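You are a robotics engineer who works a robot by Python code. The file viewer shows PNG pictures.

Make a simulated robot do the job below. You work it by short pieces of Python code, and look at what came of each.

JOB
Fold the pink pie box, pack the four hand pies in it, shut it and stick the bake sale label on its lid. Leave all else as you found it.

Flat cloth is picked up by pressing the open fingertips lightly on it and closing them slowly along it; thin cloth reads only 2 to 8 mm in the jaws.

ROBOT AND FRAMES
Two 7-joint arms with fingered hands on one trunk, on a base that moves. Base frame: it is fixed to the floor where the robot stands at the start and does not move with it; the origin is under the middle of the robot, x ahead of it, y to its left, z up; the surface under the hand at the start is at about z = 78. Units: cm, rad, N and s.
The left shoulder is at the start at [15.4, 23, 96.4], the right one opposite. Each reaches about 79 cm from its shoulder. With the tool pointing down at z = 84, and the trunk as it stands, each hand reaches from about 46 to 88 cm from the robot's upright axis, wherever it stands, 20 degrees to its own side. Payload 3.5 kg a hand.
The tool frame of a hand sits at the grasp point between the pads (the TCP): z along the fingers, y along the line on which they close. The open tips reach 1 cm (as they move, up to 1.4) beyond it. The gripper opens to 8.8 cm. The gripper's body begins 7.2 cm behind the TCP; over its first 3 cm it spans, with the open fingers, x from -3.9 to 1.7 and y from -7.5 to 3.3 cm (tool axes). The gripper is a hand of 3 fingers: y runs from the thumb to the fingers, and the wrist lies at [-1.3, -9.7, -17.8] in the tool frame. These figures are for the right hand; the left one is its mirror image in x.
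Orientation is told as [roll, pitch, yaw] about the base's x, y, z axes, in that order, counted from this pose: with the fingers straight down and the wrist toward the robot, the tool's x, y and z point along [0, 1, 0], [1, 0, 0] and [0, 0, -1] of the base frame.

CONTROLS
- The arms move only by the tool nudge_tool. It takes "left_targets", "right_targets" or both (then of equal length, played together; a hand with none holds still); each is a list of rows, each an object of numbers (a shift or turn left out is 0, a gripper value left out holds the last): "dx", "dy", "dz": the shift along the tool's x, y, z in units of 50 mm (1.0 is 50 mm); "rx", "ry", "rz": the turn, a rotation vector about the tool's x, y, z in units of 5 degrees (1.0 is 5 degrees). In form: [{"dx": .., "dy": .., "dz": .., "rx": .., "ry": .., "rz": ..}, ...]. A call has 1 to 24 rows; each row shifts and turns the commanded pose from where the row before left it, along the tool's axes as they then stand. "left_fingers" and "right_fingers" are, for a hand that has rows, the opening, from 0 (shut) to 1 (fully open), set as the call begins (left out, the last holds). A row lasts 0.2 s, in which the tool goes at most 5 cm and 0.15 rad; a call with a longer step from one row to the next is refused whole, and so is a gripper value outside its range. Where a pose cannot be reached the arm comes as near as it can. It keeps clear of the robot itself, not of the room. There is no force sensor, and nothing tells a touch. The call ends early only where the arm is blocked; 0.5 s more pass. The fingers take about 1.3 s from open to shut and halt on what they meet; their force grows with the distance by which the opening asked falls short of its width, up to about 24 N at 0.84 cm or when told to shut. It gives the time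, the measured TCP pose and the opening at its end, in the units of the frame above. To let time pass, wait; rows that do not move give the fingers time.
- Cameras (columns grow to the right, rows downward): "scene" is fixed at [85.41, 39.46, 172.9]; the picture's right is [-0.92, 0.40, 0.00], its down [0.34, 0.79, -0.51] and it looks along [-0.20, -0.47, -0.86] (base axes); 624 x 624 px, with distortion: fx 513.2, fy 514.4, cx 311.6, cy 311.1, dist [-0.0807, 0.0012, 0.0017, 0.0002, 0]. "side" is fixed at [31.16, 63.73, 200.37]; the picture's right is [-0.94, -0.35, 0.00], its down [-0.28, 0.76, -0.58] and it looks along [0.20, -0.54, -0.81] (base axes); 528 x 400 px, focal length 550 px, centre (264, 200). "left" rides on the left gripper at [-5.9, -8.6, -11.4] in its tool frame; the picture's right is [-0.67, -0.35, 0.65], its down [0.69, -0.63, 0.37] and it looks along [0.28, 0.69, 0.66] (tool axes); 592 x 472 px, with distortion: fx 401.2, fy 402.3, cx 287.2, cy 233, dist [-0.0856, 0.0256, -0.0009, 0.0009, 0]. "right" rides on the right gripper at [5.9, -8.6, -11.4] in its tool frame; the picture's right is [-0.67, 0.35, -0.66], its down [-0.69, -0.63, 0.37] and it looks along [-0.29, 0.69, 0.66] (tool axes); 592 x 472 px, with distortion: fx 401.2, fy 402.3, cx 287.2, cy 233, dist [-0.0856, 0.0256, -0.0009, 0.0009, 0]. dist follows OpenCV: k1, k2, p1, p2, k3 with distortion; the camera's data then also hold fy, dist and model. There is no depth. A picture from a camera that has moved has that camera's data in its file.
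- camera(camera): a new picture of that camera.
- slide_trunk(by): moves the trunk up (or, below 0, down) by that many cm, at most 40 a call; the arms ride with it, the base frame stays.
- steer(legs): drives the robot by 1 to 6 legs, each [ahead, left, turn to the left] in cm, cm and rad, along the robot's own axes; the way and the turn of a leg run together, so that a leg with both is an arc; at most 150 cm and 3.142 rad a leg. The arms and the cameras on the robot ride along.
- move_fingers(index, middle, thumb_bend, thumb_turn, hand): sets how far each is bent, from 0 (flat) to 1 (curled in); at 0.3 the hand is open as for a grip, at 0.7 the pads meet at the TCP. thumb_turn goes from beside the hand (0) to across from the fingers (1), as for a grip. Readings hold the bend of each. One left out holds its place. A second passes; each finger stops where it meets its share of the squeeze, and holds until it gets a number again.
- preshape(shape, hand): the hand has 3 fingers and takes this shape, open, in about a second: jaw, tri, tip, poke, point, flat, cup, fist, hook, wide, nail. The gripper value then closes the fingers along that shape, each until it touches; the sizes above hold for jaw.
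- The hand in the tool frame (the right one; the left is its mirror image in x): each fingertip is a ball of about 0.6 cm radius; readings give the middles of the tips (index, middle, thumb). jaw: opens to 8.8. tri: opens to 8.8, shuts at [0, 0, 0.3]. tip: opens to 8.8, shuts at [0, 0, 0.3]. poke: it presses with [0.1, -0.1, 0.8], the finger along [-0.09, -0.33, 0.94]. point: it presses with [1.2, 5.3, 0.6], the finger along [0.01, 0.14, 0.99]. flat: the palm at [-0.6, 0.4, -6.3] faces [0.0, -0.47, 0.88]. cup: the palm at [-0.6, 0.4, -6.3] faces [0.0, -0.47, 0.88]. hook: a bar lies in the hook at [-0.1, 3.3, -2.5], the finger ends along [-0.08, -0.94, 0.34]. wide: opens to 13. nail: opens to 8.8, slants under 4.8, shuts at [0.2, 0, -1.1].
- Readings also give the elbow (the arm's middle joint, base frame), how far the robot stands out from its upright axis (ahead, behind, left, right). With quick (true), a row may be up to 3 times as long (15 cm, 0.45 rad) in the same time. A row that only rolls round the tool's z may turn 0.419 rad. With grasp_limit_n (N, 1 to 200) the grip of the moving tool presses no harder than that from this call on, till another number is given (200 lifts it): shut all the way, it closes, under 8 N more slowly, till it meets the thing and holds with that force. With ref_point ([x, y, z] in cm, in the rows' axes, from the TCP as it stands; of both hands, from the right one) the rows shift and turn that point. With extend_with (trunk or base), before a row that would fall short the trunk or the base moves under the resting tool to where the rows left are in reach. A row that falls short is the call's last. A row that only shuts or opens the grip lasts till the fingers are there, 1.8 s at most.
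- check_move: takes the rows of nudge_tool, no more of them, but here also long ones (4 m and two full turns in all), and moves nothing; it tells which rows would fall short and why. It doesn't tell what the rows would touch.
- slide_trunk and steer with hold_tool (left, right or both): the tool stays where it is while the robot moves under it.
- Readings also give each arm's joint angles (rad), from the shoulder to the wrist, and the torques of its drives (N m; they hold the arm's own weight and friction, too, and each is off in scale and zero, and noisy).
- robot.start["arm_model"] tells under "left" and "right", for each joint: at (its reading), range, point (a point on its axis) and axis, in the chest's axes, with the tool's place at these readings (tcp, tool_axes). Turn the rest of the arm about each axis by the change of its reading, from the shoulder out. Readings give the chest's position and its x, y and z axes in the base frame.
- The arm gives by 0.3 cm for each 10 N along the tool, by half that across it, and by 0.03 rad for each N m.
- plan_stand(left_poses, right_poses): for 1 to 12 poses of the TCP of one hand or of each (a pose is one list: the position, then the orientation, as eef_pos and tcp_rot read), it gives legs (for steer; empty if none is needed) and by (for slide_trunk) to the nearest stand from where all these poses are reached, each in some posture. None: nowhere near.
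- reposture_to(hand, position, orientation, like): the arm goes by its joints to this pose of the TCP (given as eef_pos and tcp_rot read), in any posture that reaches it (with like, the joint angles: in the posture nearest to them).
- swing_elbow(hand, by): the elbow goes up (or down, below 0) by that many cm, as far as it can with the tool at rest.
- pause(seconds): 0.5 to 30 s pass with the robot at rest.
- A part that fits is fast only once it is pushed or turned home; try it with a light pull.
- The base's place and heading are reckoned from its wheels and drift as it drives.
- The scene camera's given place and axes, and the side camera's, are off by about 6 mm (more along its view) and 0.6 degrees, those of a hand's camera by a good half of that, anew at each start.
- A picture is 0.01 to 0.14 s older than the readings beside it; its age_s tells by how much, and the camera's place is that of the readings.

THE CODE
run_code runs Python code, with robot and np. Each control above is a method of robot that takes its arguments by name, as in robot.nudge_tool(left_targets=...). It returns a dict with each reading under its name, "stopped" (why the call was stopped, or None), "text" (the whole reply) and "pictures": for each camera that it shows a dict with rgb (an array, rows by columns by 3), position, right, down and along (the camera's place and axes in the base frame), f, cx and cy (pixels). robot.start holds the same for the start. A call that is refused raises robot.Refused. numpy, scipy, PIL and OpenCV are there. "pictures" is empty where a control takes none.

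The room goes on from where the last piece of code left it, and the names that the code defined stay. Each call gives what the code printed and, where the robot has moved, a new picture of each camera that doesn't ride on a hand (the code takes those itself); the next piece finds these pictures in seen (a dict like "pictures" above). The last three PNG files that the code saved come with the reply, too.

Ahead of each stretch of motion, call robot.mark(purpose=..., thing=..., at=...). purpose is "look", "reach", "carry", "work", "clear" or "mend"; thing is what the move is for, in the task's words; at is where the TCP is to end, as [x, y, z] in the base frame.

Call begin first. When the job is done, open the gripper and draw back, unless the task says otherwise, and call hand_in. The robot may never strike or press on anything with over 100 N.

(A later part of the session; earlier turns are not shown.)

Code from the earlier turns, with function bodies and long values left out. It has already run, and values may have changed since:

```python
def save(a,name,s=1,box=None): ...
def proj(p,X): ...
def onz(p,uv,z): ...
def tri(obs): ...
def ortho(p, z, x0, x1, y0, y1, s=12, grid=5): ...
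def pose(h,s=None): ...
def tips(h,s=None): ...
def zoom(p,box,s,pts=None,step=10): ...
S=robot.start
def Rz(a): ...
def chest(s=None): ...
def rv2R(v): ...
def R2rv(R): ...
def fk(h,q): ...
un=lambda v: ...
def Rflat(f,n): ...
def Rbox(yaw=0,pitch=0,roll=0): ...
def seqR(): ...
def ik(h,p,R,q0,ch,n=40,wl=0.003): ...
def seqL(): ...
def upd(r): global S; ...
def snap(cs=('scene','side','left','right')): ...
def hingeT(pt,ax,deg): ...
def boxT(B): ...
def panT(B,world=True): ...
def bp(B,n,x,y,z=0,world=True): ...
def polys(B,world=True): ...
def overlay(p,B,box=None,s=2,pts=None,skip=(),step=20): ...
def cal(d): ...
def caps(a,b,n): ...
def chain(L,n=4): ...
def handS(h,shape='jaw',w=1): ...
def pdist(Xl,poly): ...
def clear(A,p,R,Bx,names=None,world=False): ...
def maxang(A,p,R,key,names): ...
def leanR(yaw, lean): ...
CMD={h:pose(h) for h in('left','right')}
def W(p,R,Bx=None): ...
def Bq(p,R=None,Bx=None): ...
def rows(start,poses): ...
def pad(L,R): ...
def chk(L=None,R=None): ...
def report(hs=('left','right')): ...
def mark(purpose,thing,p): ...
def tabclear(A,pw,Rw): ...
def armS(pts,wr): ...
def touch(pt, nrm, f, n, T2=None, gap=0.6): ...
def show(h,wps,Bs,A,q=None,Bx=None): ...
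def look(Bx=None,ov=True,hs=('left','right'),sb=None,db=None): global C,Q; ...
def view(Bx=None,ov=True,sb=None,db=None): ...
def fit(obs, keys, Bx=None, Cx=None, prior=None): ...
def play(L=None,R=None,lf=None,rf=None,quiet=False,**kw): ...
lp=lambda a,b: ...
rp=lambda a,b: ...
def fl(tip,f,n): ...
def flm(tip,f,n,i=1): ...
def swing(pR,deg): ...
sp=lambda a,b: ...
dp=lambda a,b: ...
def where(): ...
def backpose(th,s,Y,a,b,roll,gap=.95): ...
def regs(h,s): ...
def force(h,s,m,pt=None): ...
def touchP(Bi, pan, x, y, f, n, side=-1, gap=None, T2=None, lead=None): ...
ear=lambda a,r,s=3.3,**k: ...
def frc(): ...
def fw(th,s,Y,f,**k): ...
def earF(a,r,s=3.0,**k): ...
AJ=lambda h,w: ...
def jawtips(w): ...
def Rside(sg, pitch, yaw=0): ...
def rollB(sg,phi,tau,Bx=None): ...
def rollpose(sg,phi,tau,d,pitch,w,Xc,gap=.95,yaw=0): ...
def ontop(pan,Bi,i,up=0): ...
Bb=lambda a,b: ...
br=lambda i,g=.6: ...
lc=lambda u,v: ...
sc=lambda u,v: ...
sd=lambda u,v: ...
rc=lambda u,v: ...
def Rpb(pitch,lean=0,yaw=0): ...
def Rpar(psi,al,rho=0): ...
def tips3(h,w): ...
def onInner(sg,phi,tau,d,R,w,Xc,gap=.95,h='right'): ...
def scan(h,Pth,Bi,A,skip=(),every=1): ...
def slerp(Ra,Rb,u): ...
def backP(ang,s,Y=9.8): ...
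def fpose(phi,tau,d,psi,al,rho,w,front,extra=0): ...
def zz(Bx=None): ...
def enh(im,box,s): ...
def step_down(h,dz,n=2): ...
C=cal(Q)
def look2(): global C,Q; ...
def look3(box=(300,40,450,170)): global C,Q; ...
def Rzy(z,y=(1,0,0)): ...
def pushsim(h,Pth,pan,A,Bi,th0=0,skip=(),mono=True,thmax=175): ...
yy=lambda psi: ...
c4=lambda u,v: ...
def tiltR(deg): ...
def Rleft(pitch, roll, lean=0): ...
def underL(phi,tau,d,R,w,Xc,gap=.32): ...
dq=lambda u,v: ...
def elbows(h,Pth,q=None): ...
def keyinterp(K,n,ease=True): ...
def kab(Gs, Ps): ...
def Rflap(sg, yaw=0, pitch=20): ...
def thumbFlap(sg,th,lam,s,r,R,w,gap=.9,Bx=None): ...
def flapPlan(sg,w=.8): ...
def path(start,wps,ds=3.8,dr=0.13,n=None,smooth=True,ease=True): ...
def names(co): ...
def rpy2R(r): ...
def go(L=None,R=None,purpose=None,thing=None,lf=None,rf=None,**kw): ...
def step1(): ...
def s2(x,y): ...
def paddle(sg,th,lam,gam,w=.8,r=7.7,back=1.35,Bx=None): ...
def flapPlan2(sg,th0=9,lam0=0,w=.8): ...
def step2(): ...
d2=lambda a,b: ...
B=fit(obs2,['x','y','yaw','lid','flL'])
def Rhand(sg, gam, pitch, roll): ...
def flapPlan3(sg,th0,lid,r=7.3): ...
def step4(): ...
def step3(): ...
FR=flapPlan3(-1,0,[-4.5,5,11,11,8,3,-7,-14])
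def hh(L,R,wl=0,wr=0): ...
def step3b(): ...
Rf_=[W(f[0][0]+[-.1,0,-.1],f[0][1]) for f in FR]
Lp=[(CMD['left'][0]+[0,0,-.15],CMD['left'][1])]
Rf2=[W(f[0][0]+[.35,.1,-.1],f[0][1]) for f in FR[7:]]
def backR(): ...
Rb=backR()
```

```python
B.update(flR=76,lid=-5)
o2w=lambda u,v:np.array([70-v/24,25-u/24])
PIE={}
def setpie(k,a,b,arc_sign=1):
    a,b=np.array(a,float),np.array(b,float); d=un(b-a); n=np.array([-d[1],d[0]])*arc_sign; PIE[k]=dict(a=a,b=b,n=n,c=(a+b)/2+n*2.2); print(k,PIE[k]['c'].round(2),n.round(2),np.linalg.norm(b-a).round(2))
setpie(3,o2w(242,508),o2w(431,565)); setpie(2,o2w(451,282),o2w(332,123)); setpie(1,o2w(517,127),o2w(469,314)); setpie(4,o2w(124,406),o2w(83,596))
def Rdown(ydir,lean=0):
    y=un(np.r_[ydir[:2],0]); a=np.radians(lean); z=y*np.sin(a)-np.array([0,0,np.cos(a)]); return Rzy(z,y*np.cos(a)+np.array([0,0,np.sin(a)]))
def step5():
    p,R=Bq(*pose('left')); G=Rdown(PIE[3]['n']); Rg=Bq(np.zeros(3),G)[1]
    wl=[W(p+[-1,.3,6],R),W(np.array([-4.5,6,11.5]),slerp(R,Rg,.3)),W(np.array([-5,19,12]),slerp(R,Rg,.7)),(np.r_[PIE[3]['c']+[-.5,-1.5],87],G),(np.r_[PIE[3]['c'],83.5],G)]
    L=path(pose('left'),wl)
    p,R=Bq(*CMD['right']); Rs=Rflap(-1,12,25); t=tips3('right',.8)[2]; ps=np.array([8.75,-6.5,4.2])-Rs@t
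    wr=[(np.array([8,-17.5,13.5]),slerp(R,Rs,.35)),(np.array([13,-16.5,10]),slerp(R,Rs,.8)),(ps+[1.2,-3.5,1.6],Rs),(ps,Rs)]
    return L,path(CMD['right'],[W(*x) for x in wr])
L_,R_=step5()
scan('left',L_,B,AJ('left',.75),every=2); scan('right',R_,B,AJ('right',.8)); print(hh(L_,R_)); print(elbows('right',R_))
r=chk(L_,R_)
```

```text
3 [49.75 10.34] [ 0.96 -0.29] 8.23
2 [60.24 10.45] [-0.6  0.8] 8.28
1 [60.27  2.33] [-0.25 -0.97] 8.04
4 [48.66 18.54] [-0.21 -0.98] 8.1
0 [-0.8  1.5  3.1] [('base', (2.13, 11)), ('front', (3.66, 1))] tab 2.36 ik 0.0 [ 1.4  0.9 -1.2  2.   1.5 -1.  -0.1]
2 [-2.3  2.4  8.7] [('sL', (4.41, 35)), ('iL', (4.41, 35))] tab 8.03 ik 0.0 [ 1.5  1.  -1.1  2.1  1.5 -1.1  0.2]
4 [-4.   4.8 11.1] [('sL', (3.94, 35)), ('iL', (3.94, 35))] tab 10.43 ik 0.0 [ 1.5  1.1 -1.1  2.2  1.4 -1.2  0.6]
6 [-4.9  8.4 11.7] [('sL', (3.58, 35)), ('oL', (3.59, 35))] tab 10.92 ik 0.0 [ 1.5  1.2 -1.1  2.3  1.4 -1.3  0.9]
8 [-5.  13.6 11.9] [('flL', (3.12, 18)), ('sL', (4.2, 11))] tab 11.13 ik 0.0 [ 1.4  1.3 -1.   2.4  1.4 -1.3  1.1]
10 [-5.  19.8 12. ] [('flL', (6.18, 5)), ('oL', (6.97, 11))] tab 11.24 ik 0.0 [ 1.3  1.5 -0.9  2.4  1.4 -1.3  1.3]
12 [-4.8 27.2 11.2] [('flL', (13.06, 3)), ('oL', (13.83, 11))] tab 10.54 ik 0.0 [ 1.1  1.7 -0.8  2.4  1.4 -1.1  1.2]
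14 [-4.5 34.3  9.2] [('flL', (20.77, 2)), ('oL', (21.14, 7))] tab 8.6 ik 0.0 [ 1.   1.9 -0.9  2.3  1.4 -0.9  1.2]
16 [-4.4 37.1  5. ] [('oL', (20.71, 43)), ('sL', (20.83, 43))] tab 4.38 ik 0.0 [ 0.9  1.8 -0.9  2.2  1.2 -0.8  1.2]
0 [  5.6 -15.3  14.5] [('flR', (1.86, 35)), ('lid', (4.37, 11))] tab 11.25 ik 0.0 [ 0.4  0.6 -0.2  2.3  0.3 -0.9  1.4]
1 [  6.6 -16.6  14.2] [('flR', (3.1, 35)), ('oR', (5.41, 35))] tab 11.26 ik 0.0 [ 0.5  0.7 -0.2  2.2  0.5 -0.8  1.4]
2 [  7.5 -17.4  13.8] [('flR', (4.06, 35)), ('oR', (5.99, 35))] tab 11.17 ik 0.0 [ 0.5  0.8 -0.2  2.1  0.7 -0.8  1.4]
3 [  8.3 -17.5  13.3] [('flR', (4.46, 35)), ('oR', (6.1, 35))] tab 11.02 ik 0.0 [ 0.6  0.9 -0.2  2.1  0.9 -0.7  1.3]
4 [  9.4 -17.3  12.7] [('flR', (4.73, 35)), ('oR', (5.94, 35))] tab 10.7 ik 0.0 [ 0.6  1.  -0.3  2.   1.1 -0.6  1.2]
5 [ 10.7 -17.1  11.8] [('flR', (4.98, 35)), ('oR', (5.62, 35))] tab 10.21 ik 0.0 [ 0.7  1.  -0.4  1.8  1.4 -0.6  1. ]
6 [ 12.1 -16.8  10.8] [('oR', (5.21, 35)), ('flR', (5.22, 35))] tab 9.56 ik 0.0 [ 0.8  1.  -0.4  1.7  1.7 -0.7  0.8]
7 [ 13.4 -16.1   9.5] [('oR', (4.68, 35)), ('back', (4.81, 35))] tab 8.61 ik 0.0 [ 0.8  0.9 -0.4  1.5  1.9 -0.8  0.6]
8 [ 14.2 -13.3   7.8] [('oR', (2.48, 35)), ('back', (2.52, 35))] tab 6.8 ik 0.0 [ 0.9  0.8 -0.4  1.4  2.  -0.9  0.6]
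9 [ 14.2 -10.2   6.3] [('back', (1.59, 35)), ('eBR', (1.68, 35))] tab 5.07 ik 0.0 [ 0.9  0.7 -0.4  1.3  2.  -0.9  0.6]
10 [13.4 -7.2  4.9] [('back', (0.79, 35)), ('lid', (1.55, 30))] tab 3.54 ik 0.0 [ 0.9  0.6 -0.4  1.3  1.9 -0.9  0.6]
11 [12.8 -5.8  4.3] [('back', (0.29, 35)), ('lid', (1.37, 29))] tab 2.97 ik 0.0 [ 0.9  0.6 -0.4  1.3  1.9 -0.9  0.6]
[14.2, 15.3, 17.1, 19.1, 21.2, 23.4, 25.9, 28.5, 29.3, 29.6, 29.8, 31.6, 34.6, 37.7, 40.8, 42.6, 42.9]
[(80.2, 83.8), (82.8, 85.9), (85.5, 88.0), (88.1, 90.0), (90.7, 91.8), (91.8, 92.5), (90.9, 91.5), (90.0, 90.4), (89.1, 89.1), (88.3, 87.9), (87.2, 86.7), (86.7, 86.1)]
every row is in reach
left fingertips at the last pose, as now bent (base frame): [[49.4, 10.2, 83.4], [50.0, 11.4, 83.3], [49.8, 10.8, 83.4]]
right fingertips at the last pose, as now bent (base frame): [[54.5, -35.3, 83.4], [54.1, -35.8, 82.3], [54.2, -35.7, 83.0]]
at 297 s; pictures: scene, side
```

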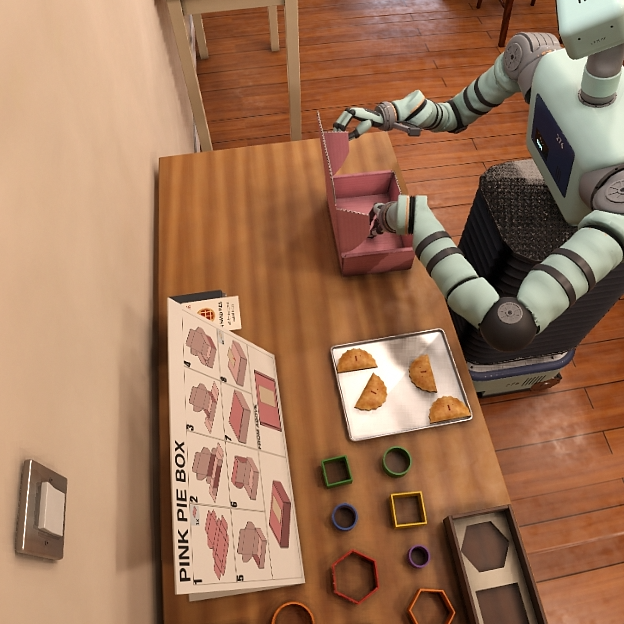

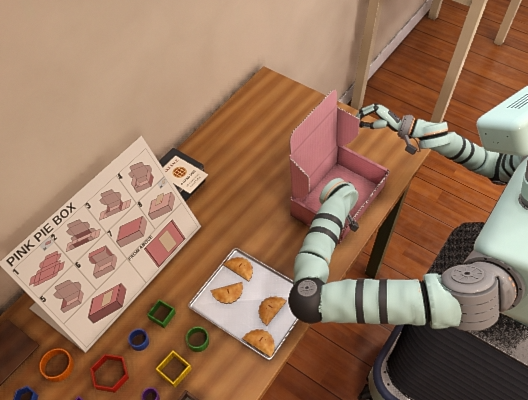

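```python
r=go(L_,R_,'reach','hand pie',lf=.75,rf=.8)
look(); 
save(np.hstack([zoom(C['left'],(0,0,592,472),2,np.array([np.r_[PIE[k][e],78.9] for k in PIE for e in 'ab']),40)]),'c.png')
```

```text
EXTRA {"left joints allow a turn about the tool's z of": [0.175, -1.222], "right joints allow a turn about the tool's z of": [1.92, -1.047]}
left tcp(box) [-4.37 37.44  5.14] err [0.06 0.34 0.09] rot [-0.2 -0.1 -0.3] w 6.49 bend [0.4, 0.4, 0.41, 0.99] 
   tips [[-0.51, 36.96, 4.8], [-0.42, 38.3, 4.86], [-8.32, 37.49, 4.99]] 
   q [1.082, 1.887, -1.14, 2.22, 1.232, -0.778, 1.21] tau [8.45, 8.97, 7.38, -0.5, 0.04, 0.04, 0.01] elbow [-37.  51.  35.]
right tcp(box) [12.84 -5.8   4.44] err [0.01 0.01 0.16] rot [-0.1 -0.1  0. ] w 7.1 bend [0.38, 0.38, 0.38, 0.98] 
   tips [[16.8, -4.51, 4.78], [16.84, -4.99, 3.45], [8.82, -6.43, 4.28]] 
   q [0.988, 0.756, -0.672, 1.388, 2.019, -0.679, 0.553] tau [12.71, 5.89, 5.53, 2.97, 0.27, 0.26, -0.08] elbow [-18. -39.  12.]
at 301 s; pictures: scene, side, a.png, b.png, c.png
```

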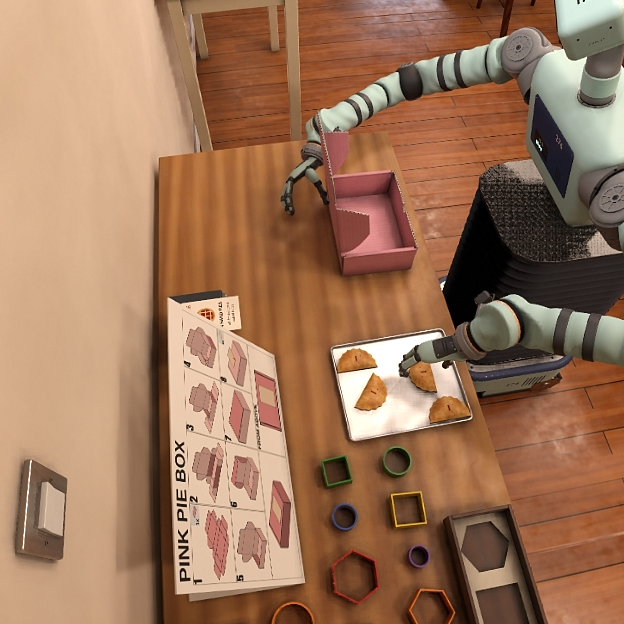

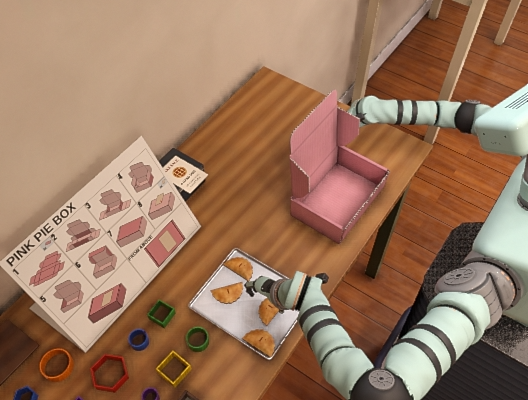

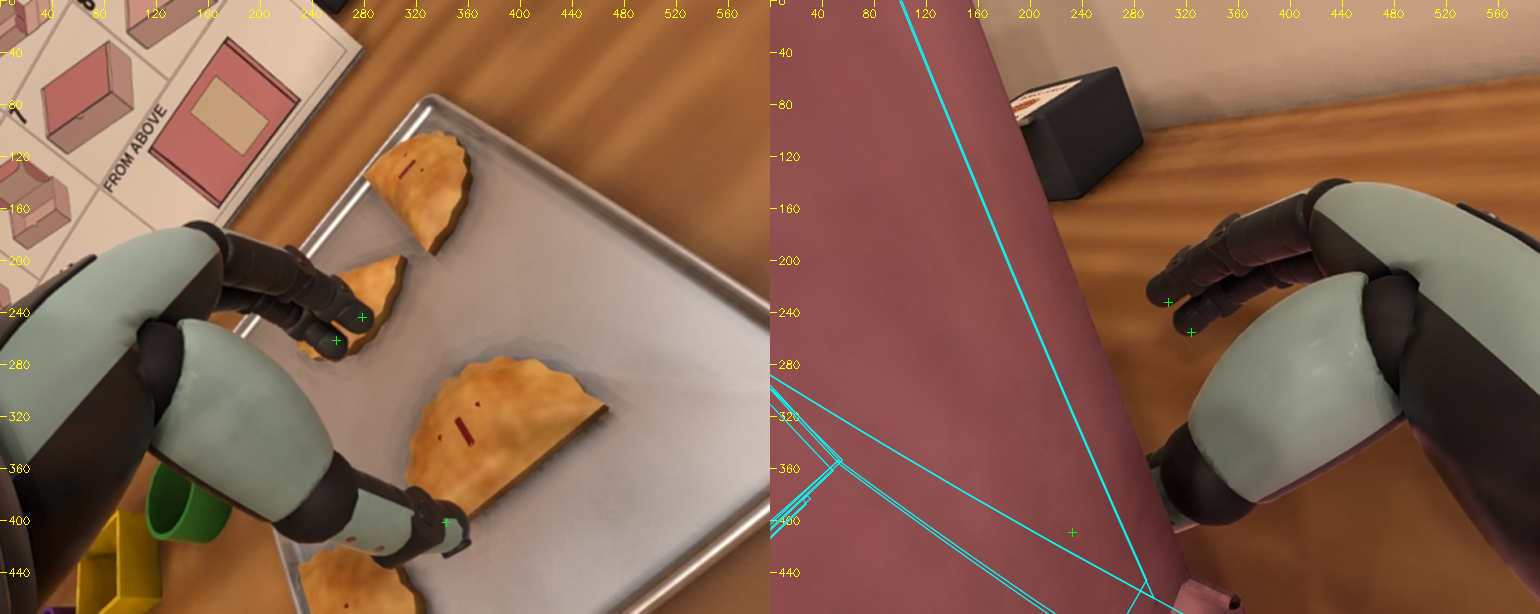

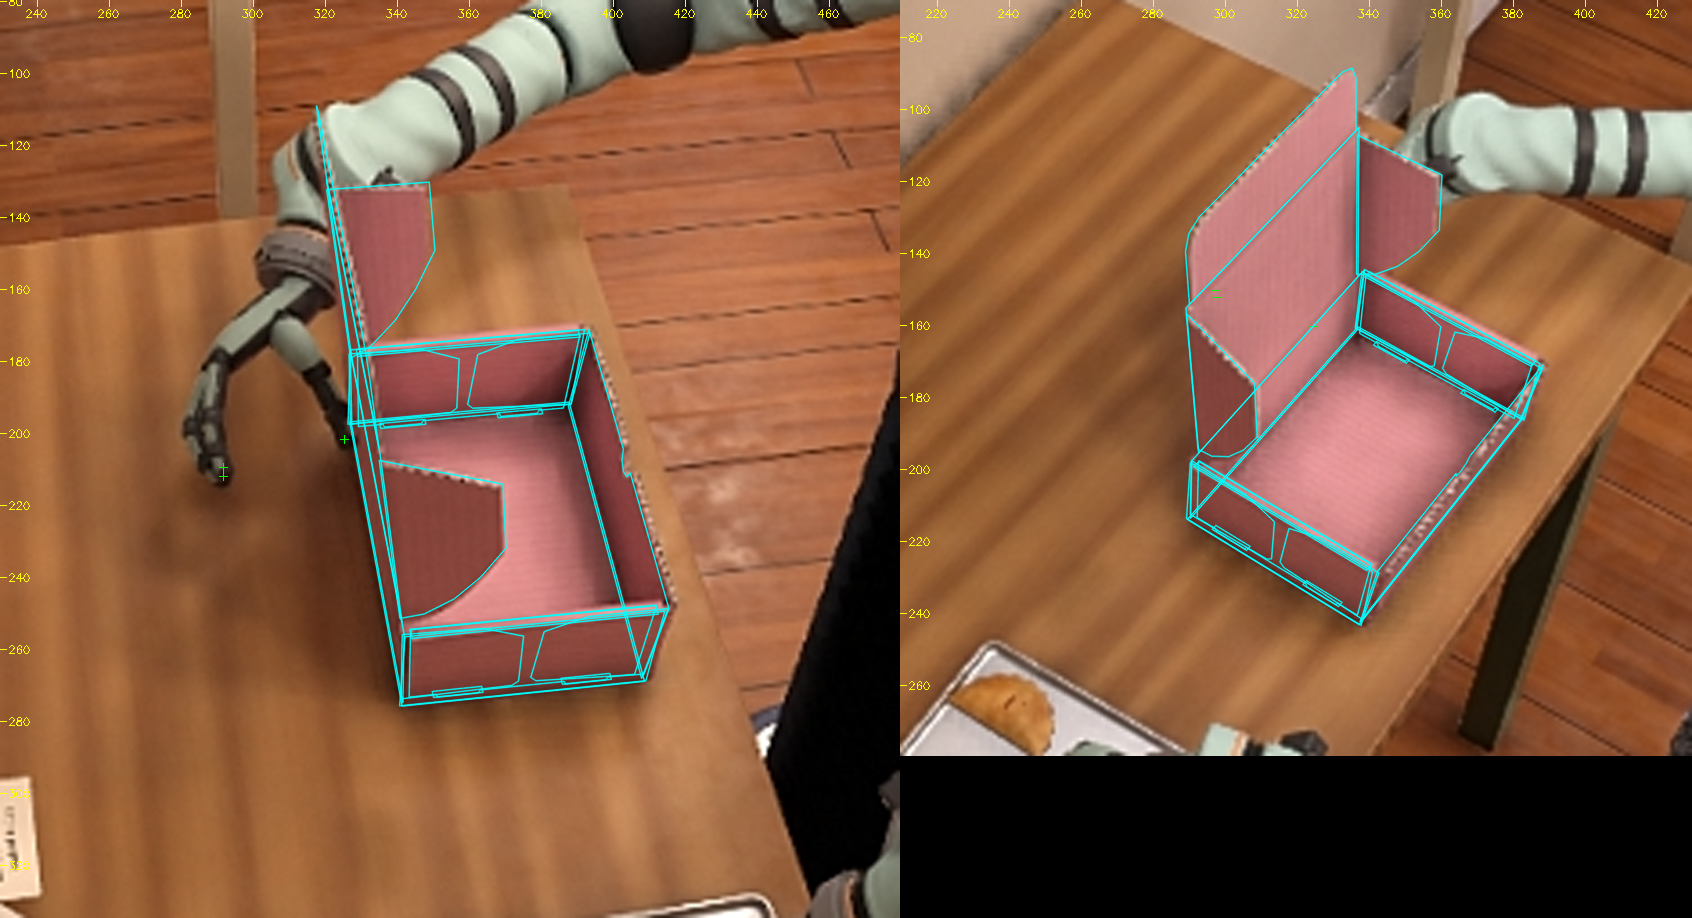

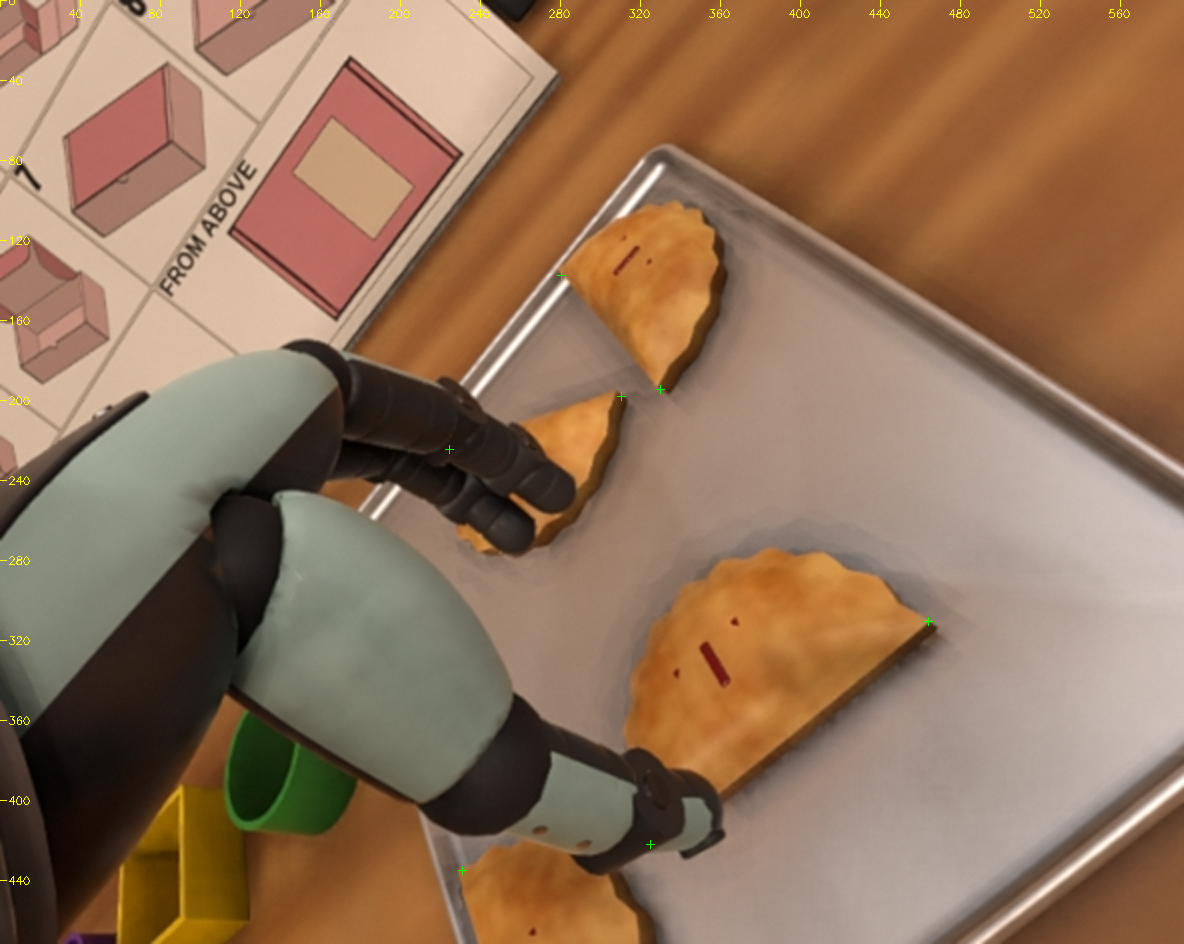

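```python
cl=lambda a,b:((a+.5)/2-.5,(b+.5)/2-.5)
def o2px(cam,u,v): return proj(C[cam],np.r_[o2w(u,v),78.9])[0]
for nm,l,s_,d_ in [('p3 vent',(714,664),(357,501),(361,490)),('p3 corner',(932,622),(431,565),(434,565)),('p1 vent',(626,261),(550,238),(551,226)),('p1 corner near',(660,388),(469,314),(466,315)),('p1 corner far',(561,268),(517,127),(517,130)),('p2 corner',(617,392),(451,282),(449,277)),('rim corner',(666,152),(647,153),(648,151))]:
    X,e=tri([(C['left'],np.array(cl(*l))),(C['scene'],o2px('scene',*s_)),(C['side'],o2px('side',*d_))]); print(nm,X.round(2),e)
save(np.hstack([zoom(C['left'],(260,60,400,210),6),zoom(C['left'],(380,260,520,410),6)]),'c.png')
save(np.hstack([zoom(C['scene'],(400,370,490,440),10),zoom(C['side'],(225,305,315,375),10)]),'d.png')
```

```text
p3 vent [49.48 10.43 79.91] [array([ 0.5, -0.1]), array([ 0.2, -0.1]), array([-0.2,  0. ])]
p3 corner [46.43  6.98 78.87] [array([-0.6, -1.1]), array([-0. , -0.2]), array([0. , 0.3])]
p1 vent [60.36  2.5  79.93] [array([0. , 0.8]), array([0., 0.]), array([ 0. , -0.2])]
p1 corner near [56.91  5.48 78.88] [array([0.1, 1.1]), array([0.1, 0.1]), array([ 0. , -0.4])]
p1 corner far [64.67  3.4  78.98] [array([0.1, 2.5]), array([ 0.1, -0.5]), array([-0.2, -0.5])]
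p2 corner [58.36  6.26 79.03] [array([-0.7,  1.1]), array([-0.3,  0.2]), array([ 0.4, -0.2])]
rim corner [63.65 -2.13 78.67] [array([-1.1,  1. ]), array([-0.5, -0.2]), array([0.5, 0.1])]
at 301 s; pictures: c.png, d.png
```

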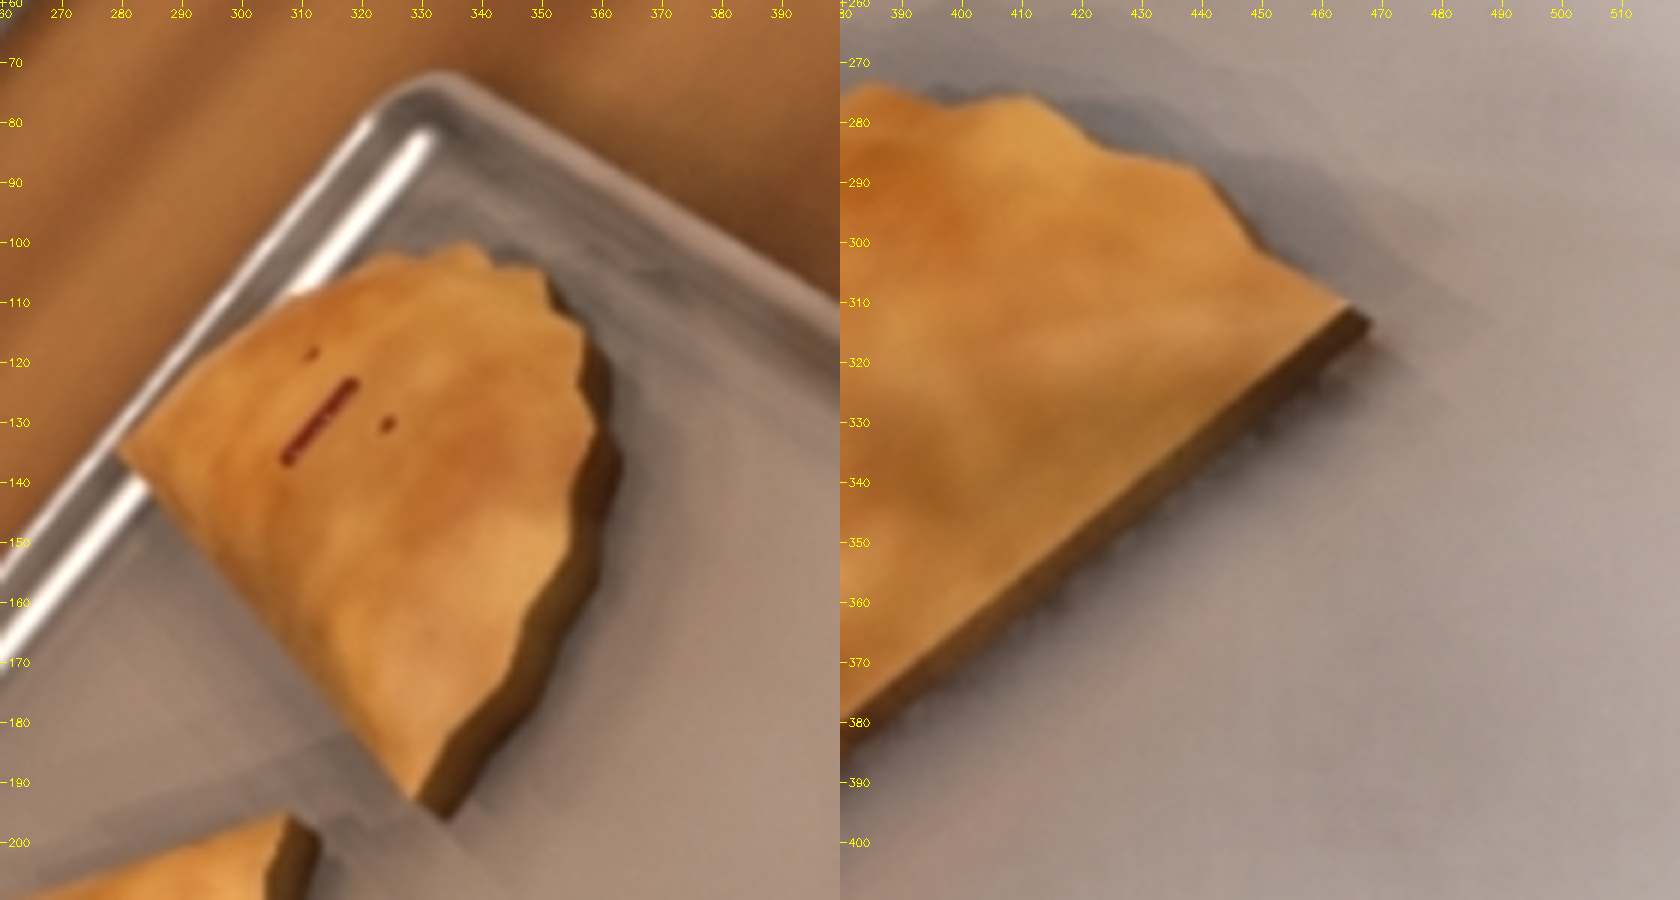

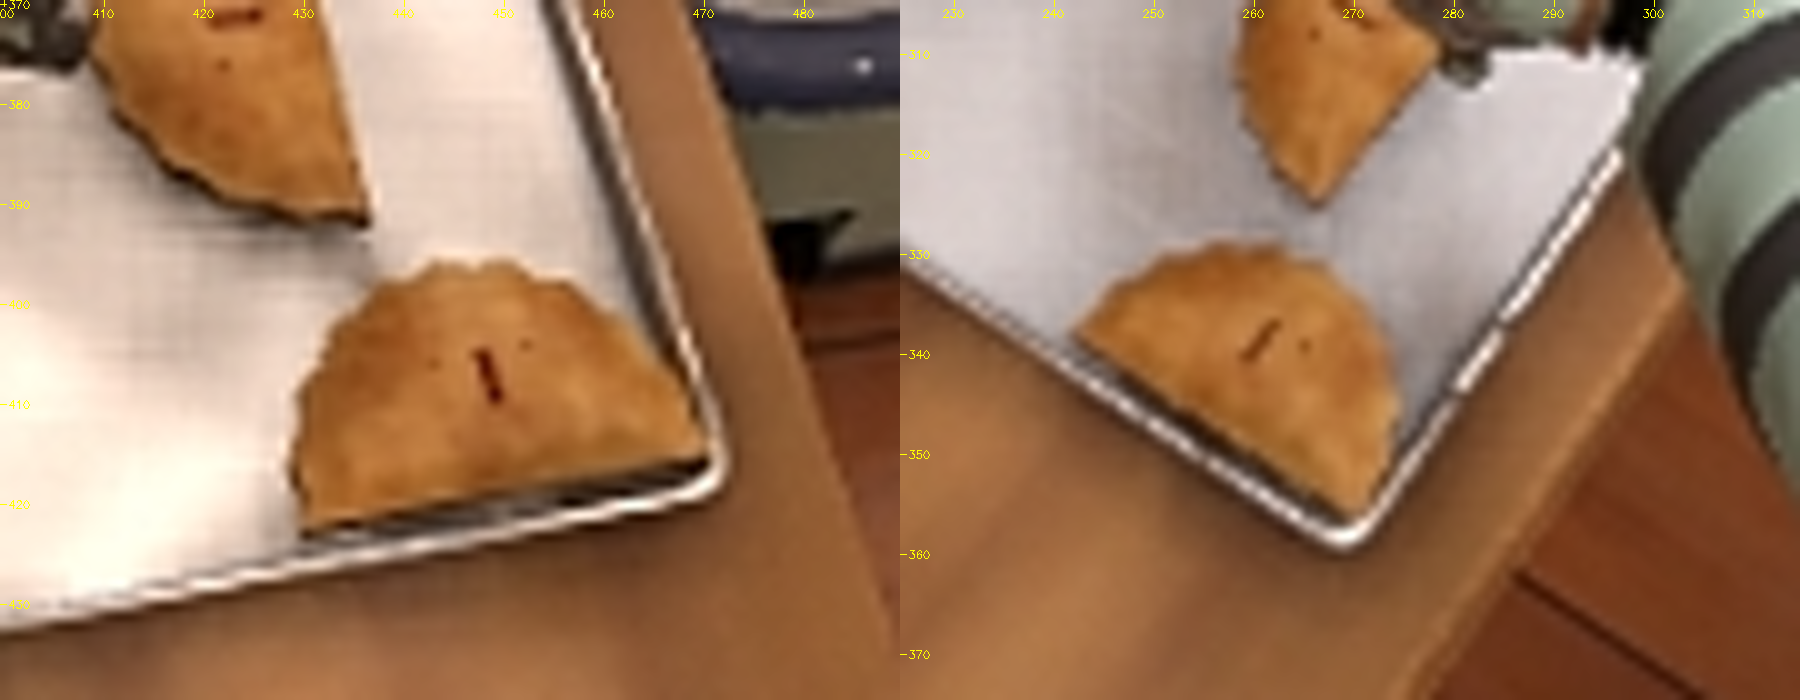

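```python
def grip(k,ydir=None,shift=0,z=79.12,lim=8,lift=3.):
    G=Rdown(PIE[k]['n'] if ydir is None else ydir); c=PIE[k]['c']+shift*PIE[k]['n']
    err=(pose('left')[0]-CMD['left'][0])[:2]*.7
    tg=(np.r_[c-err,z],G)
    mark('reach','hand pie',tg[0])
    r=go(path(CMD['left'],[tg],ds=2.2)+[tg],None,quiet=True); print('down',pose('left')[0],tips('left').round(2).tolist(),S['left_width'])
    r=play([tg],None,lf=0,grasp_limit_n=lim,quiet=True); print('shut',pose('left')[0],tips('left').round(2).tolist(),S['left_width'])
    mark('carry','hand pie',tg[0]+[0,0,lift])
    r=play([(tg[0]+[0,0,h_],G) for h_ in np.array([.25,.6,1])*lift],None,quiet=True); print('up',pose('left')[0],S['left_width'])
grip(3)
look(); save(zoom(C['left'],(150,150,520,472),2.5),'c.png')
```

```text
EXTRA {"left joints allow a turn about the tool's z of": [0.175, -1.222]}
down [49.56 10.38 79.34] [[53.12, 8.82, 79.02], [53.59, 10.08, 79.08], [45.79, 11.55, 79.16]] 6.45
EXTRA {"left joints allow a turn about the tool's z of": [0.175, -1.222]}
shut [49.69 10.3  79.4 ] [[52.44, 8.88, 79.14], [53.29, 10.21, 79.09], [46.66, 11.2, 79.19]] 5.23
EXTRA {"left joints allow a turn about the tool's z of": [0.175, -1.222]}
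up [49.65 10.34 82.3 ] 3.98
at 306 s; pictures: scene, side, a.png, b.png, c.png
```

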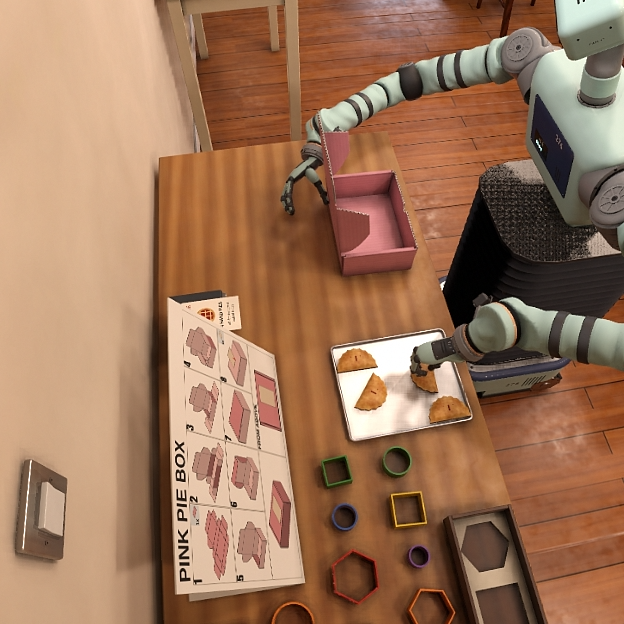

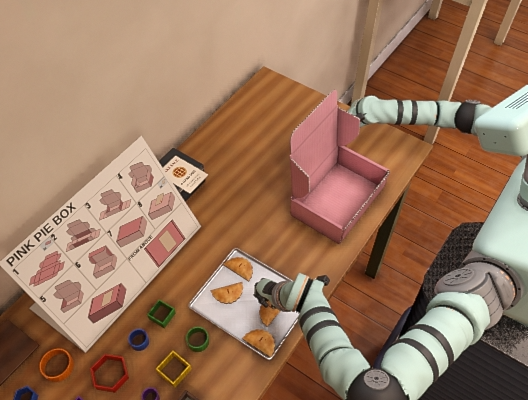

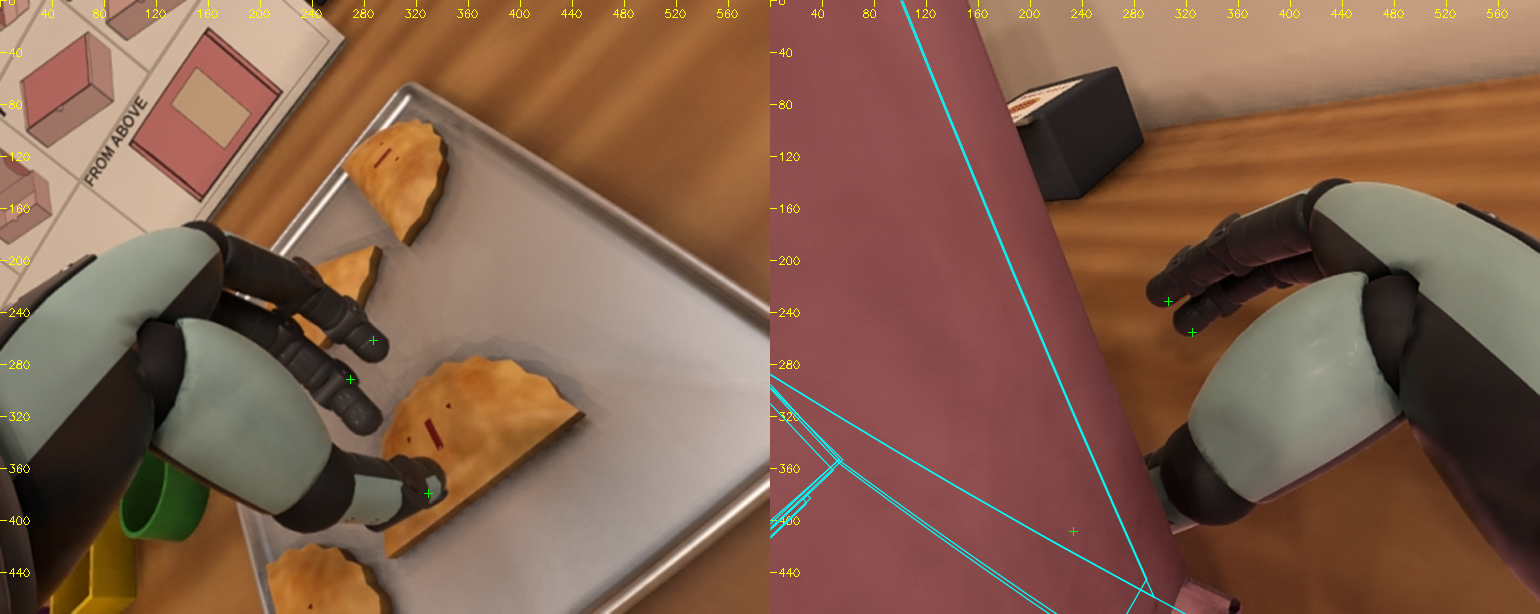

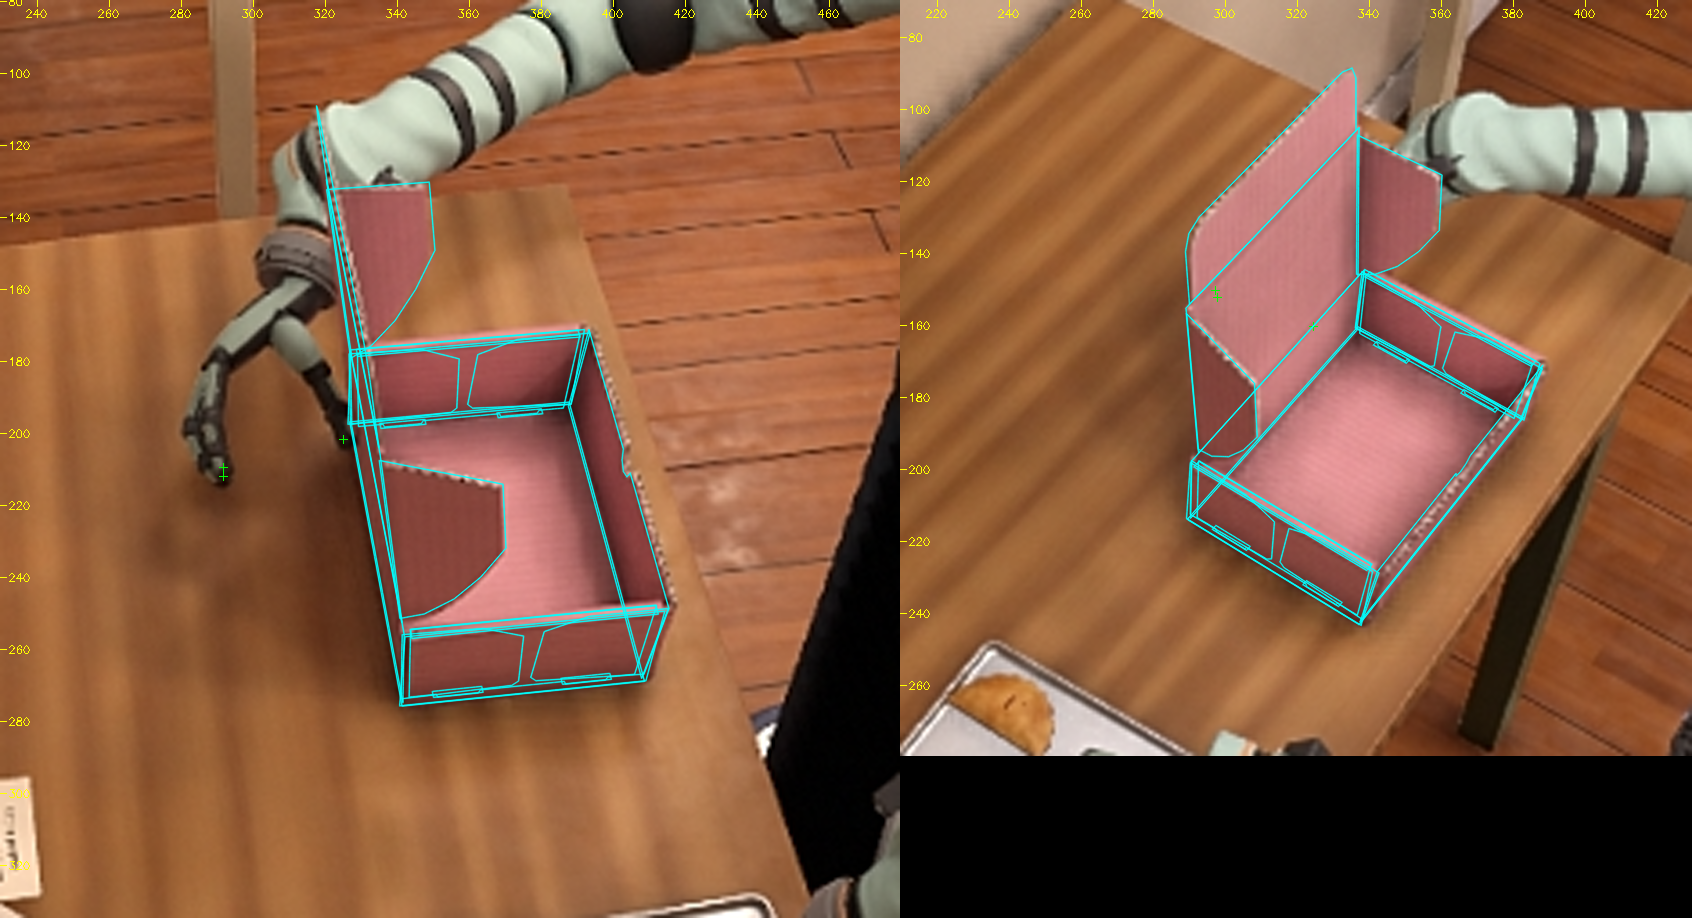

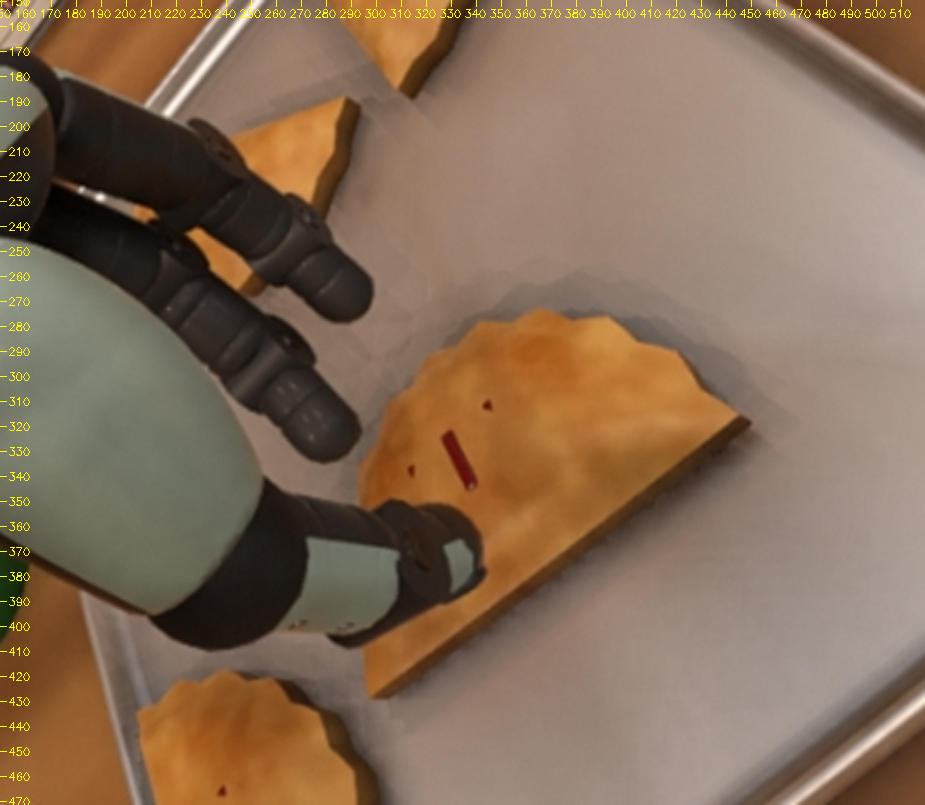

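```python
ab=onz(C['left'],np.array([[296.5,424],[445,316]]),78.92); print(ab.round(2)); setpie(3,ab[0,:2],ab[1,:2])
def grip(k,ydir=None,shift=0,z=79.37,lim=12,lift=3.,w=None,purpose='reach',wait=0):
    G=Rdown(PIE[k]['n'] if ydir is None else ydir); c=PIE[k]['c']+shift*PIE[k]['n']
    err=(pose('left')[0]-CMD['left'][0])[:2]*.7
    tg=(np.r_[c-err,z],G)
    mark(purpose,'hand pie',tg[0])
    r=go([CMD['left']]*wait+path(CMD['left'],[tg],ds=1.8)+[tg],None,quiet=True,lf=w); print('down',pose('left')[0],tips('left').round(2).tolist(),S['left_width'])
    r=play([tg],None,lf=0,grasp_limit_n=lim,quiet=True); print('shut',pose('left')[0],tips('left').round(2).tolist(),S['left_width'])
    if S['left_width']>4.9: print('not closed on the pie'); return False
    mark('carry','hand pie',tg[0]+[0,0,lift])
    r=play([(tg[0]+[0,0,h_],G) for h_ in np.array([.25,.6,1])*lift],None,quiet=True); print('up',pose('left')[0],S['left_width'])
    return S['left_width']>3.3
print(grip(3,w=.64,purpose='mend',wait=2))
look(); save(zoom(C['left'],(150,150,520,472),2.5),'c.png')
```

```text
[[48.87 15.03 78.92]
 [46.11  7.28 78.92]]
3 [49.56 10.41] [ 0.94 -0.34] 8.23
EXTRA {"left joints allow a turn about the tool's z of": [0.175, -1.222]}
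down [49.55 10.41 79.33] [[52.63, 8.84, 79.0], [53.08, 10.22, 79.04], [46.16, 11.59, 79.0]] 5.73
EXTRA {"left joints allow a turn about the tool's z of": [0.175, -1.222]}
shut [49.58 10.44 79.33] [[51.96, 9.02, 78.89], [52.17, 10.46, 79.01], [46.69, 11.54, 78.96]] 4.28
EXTRA {"left joints allow a turn about the tool's z of": [0.175, -1.222]}
up [49.6  10.43 82.42] 3.86
True
at 310 s; pictures: scene, side, a.png, b.png, c.png
```

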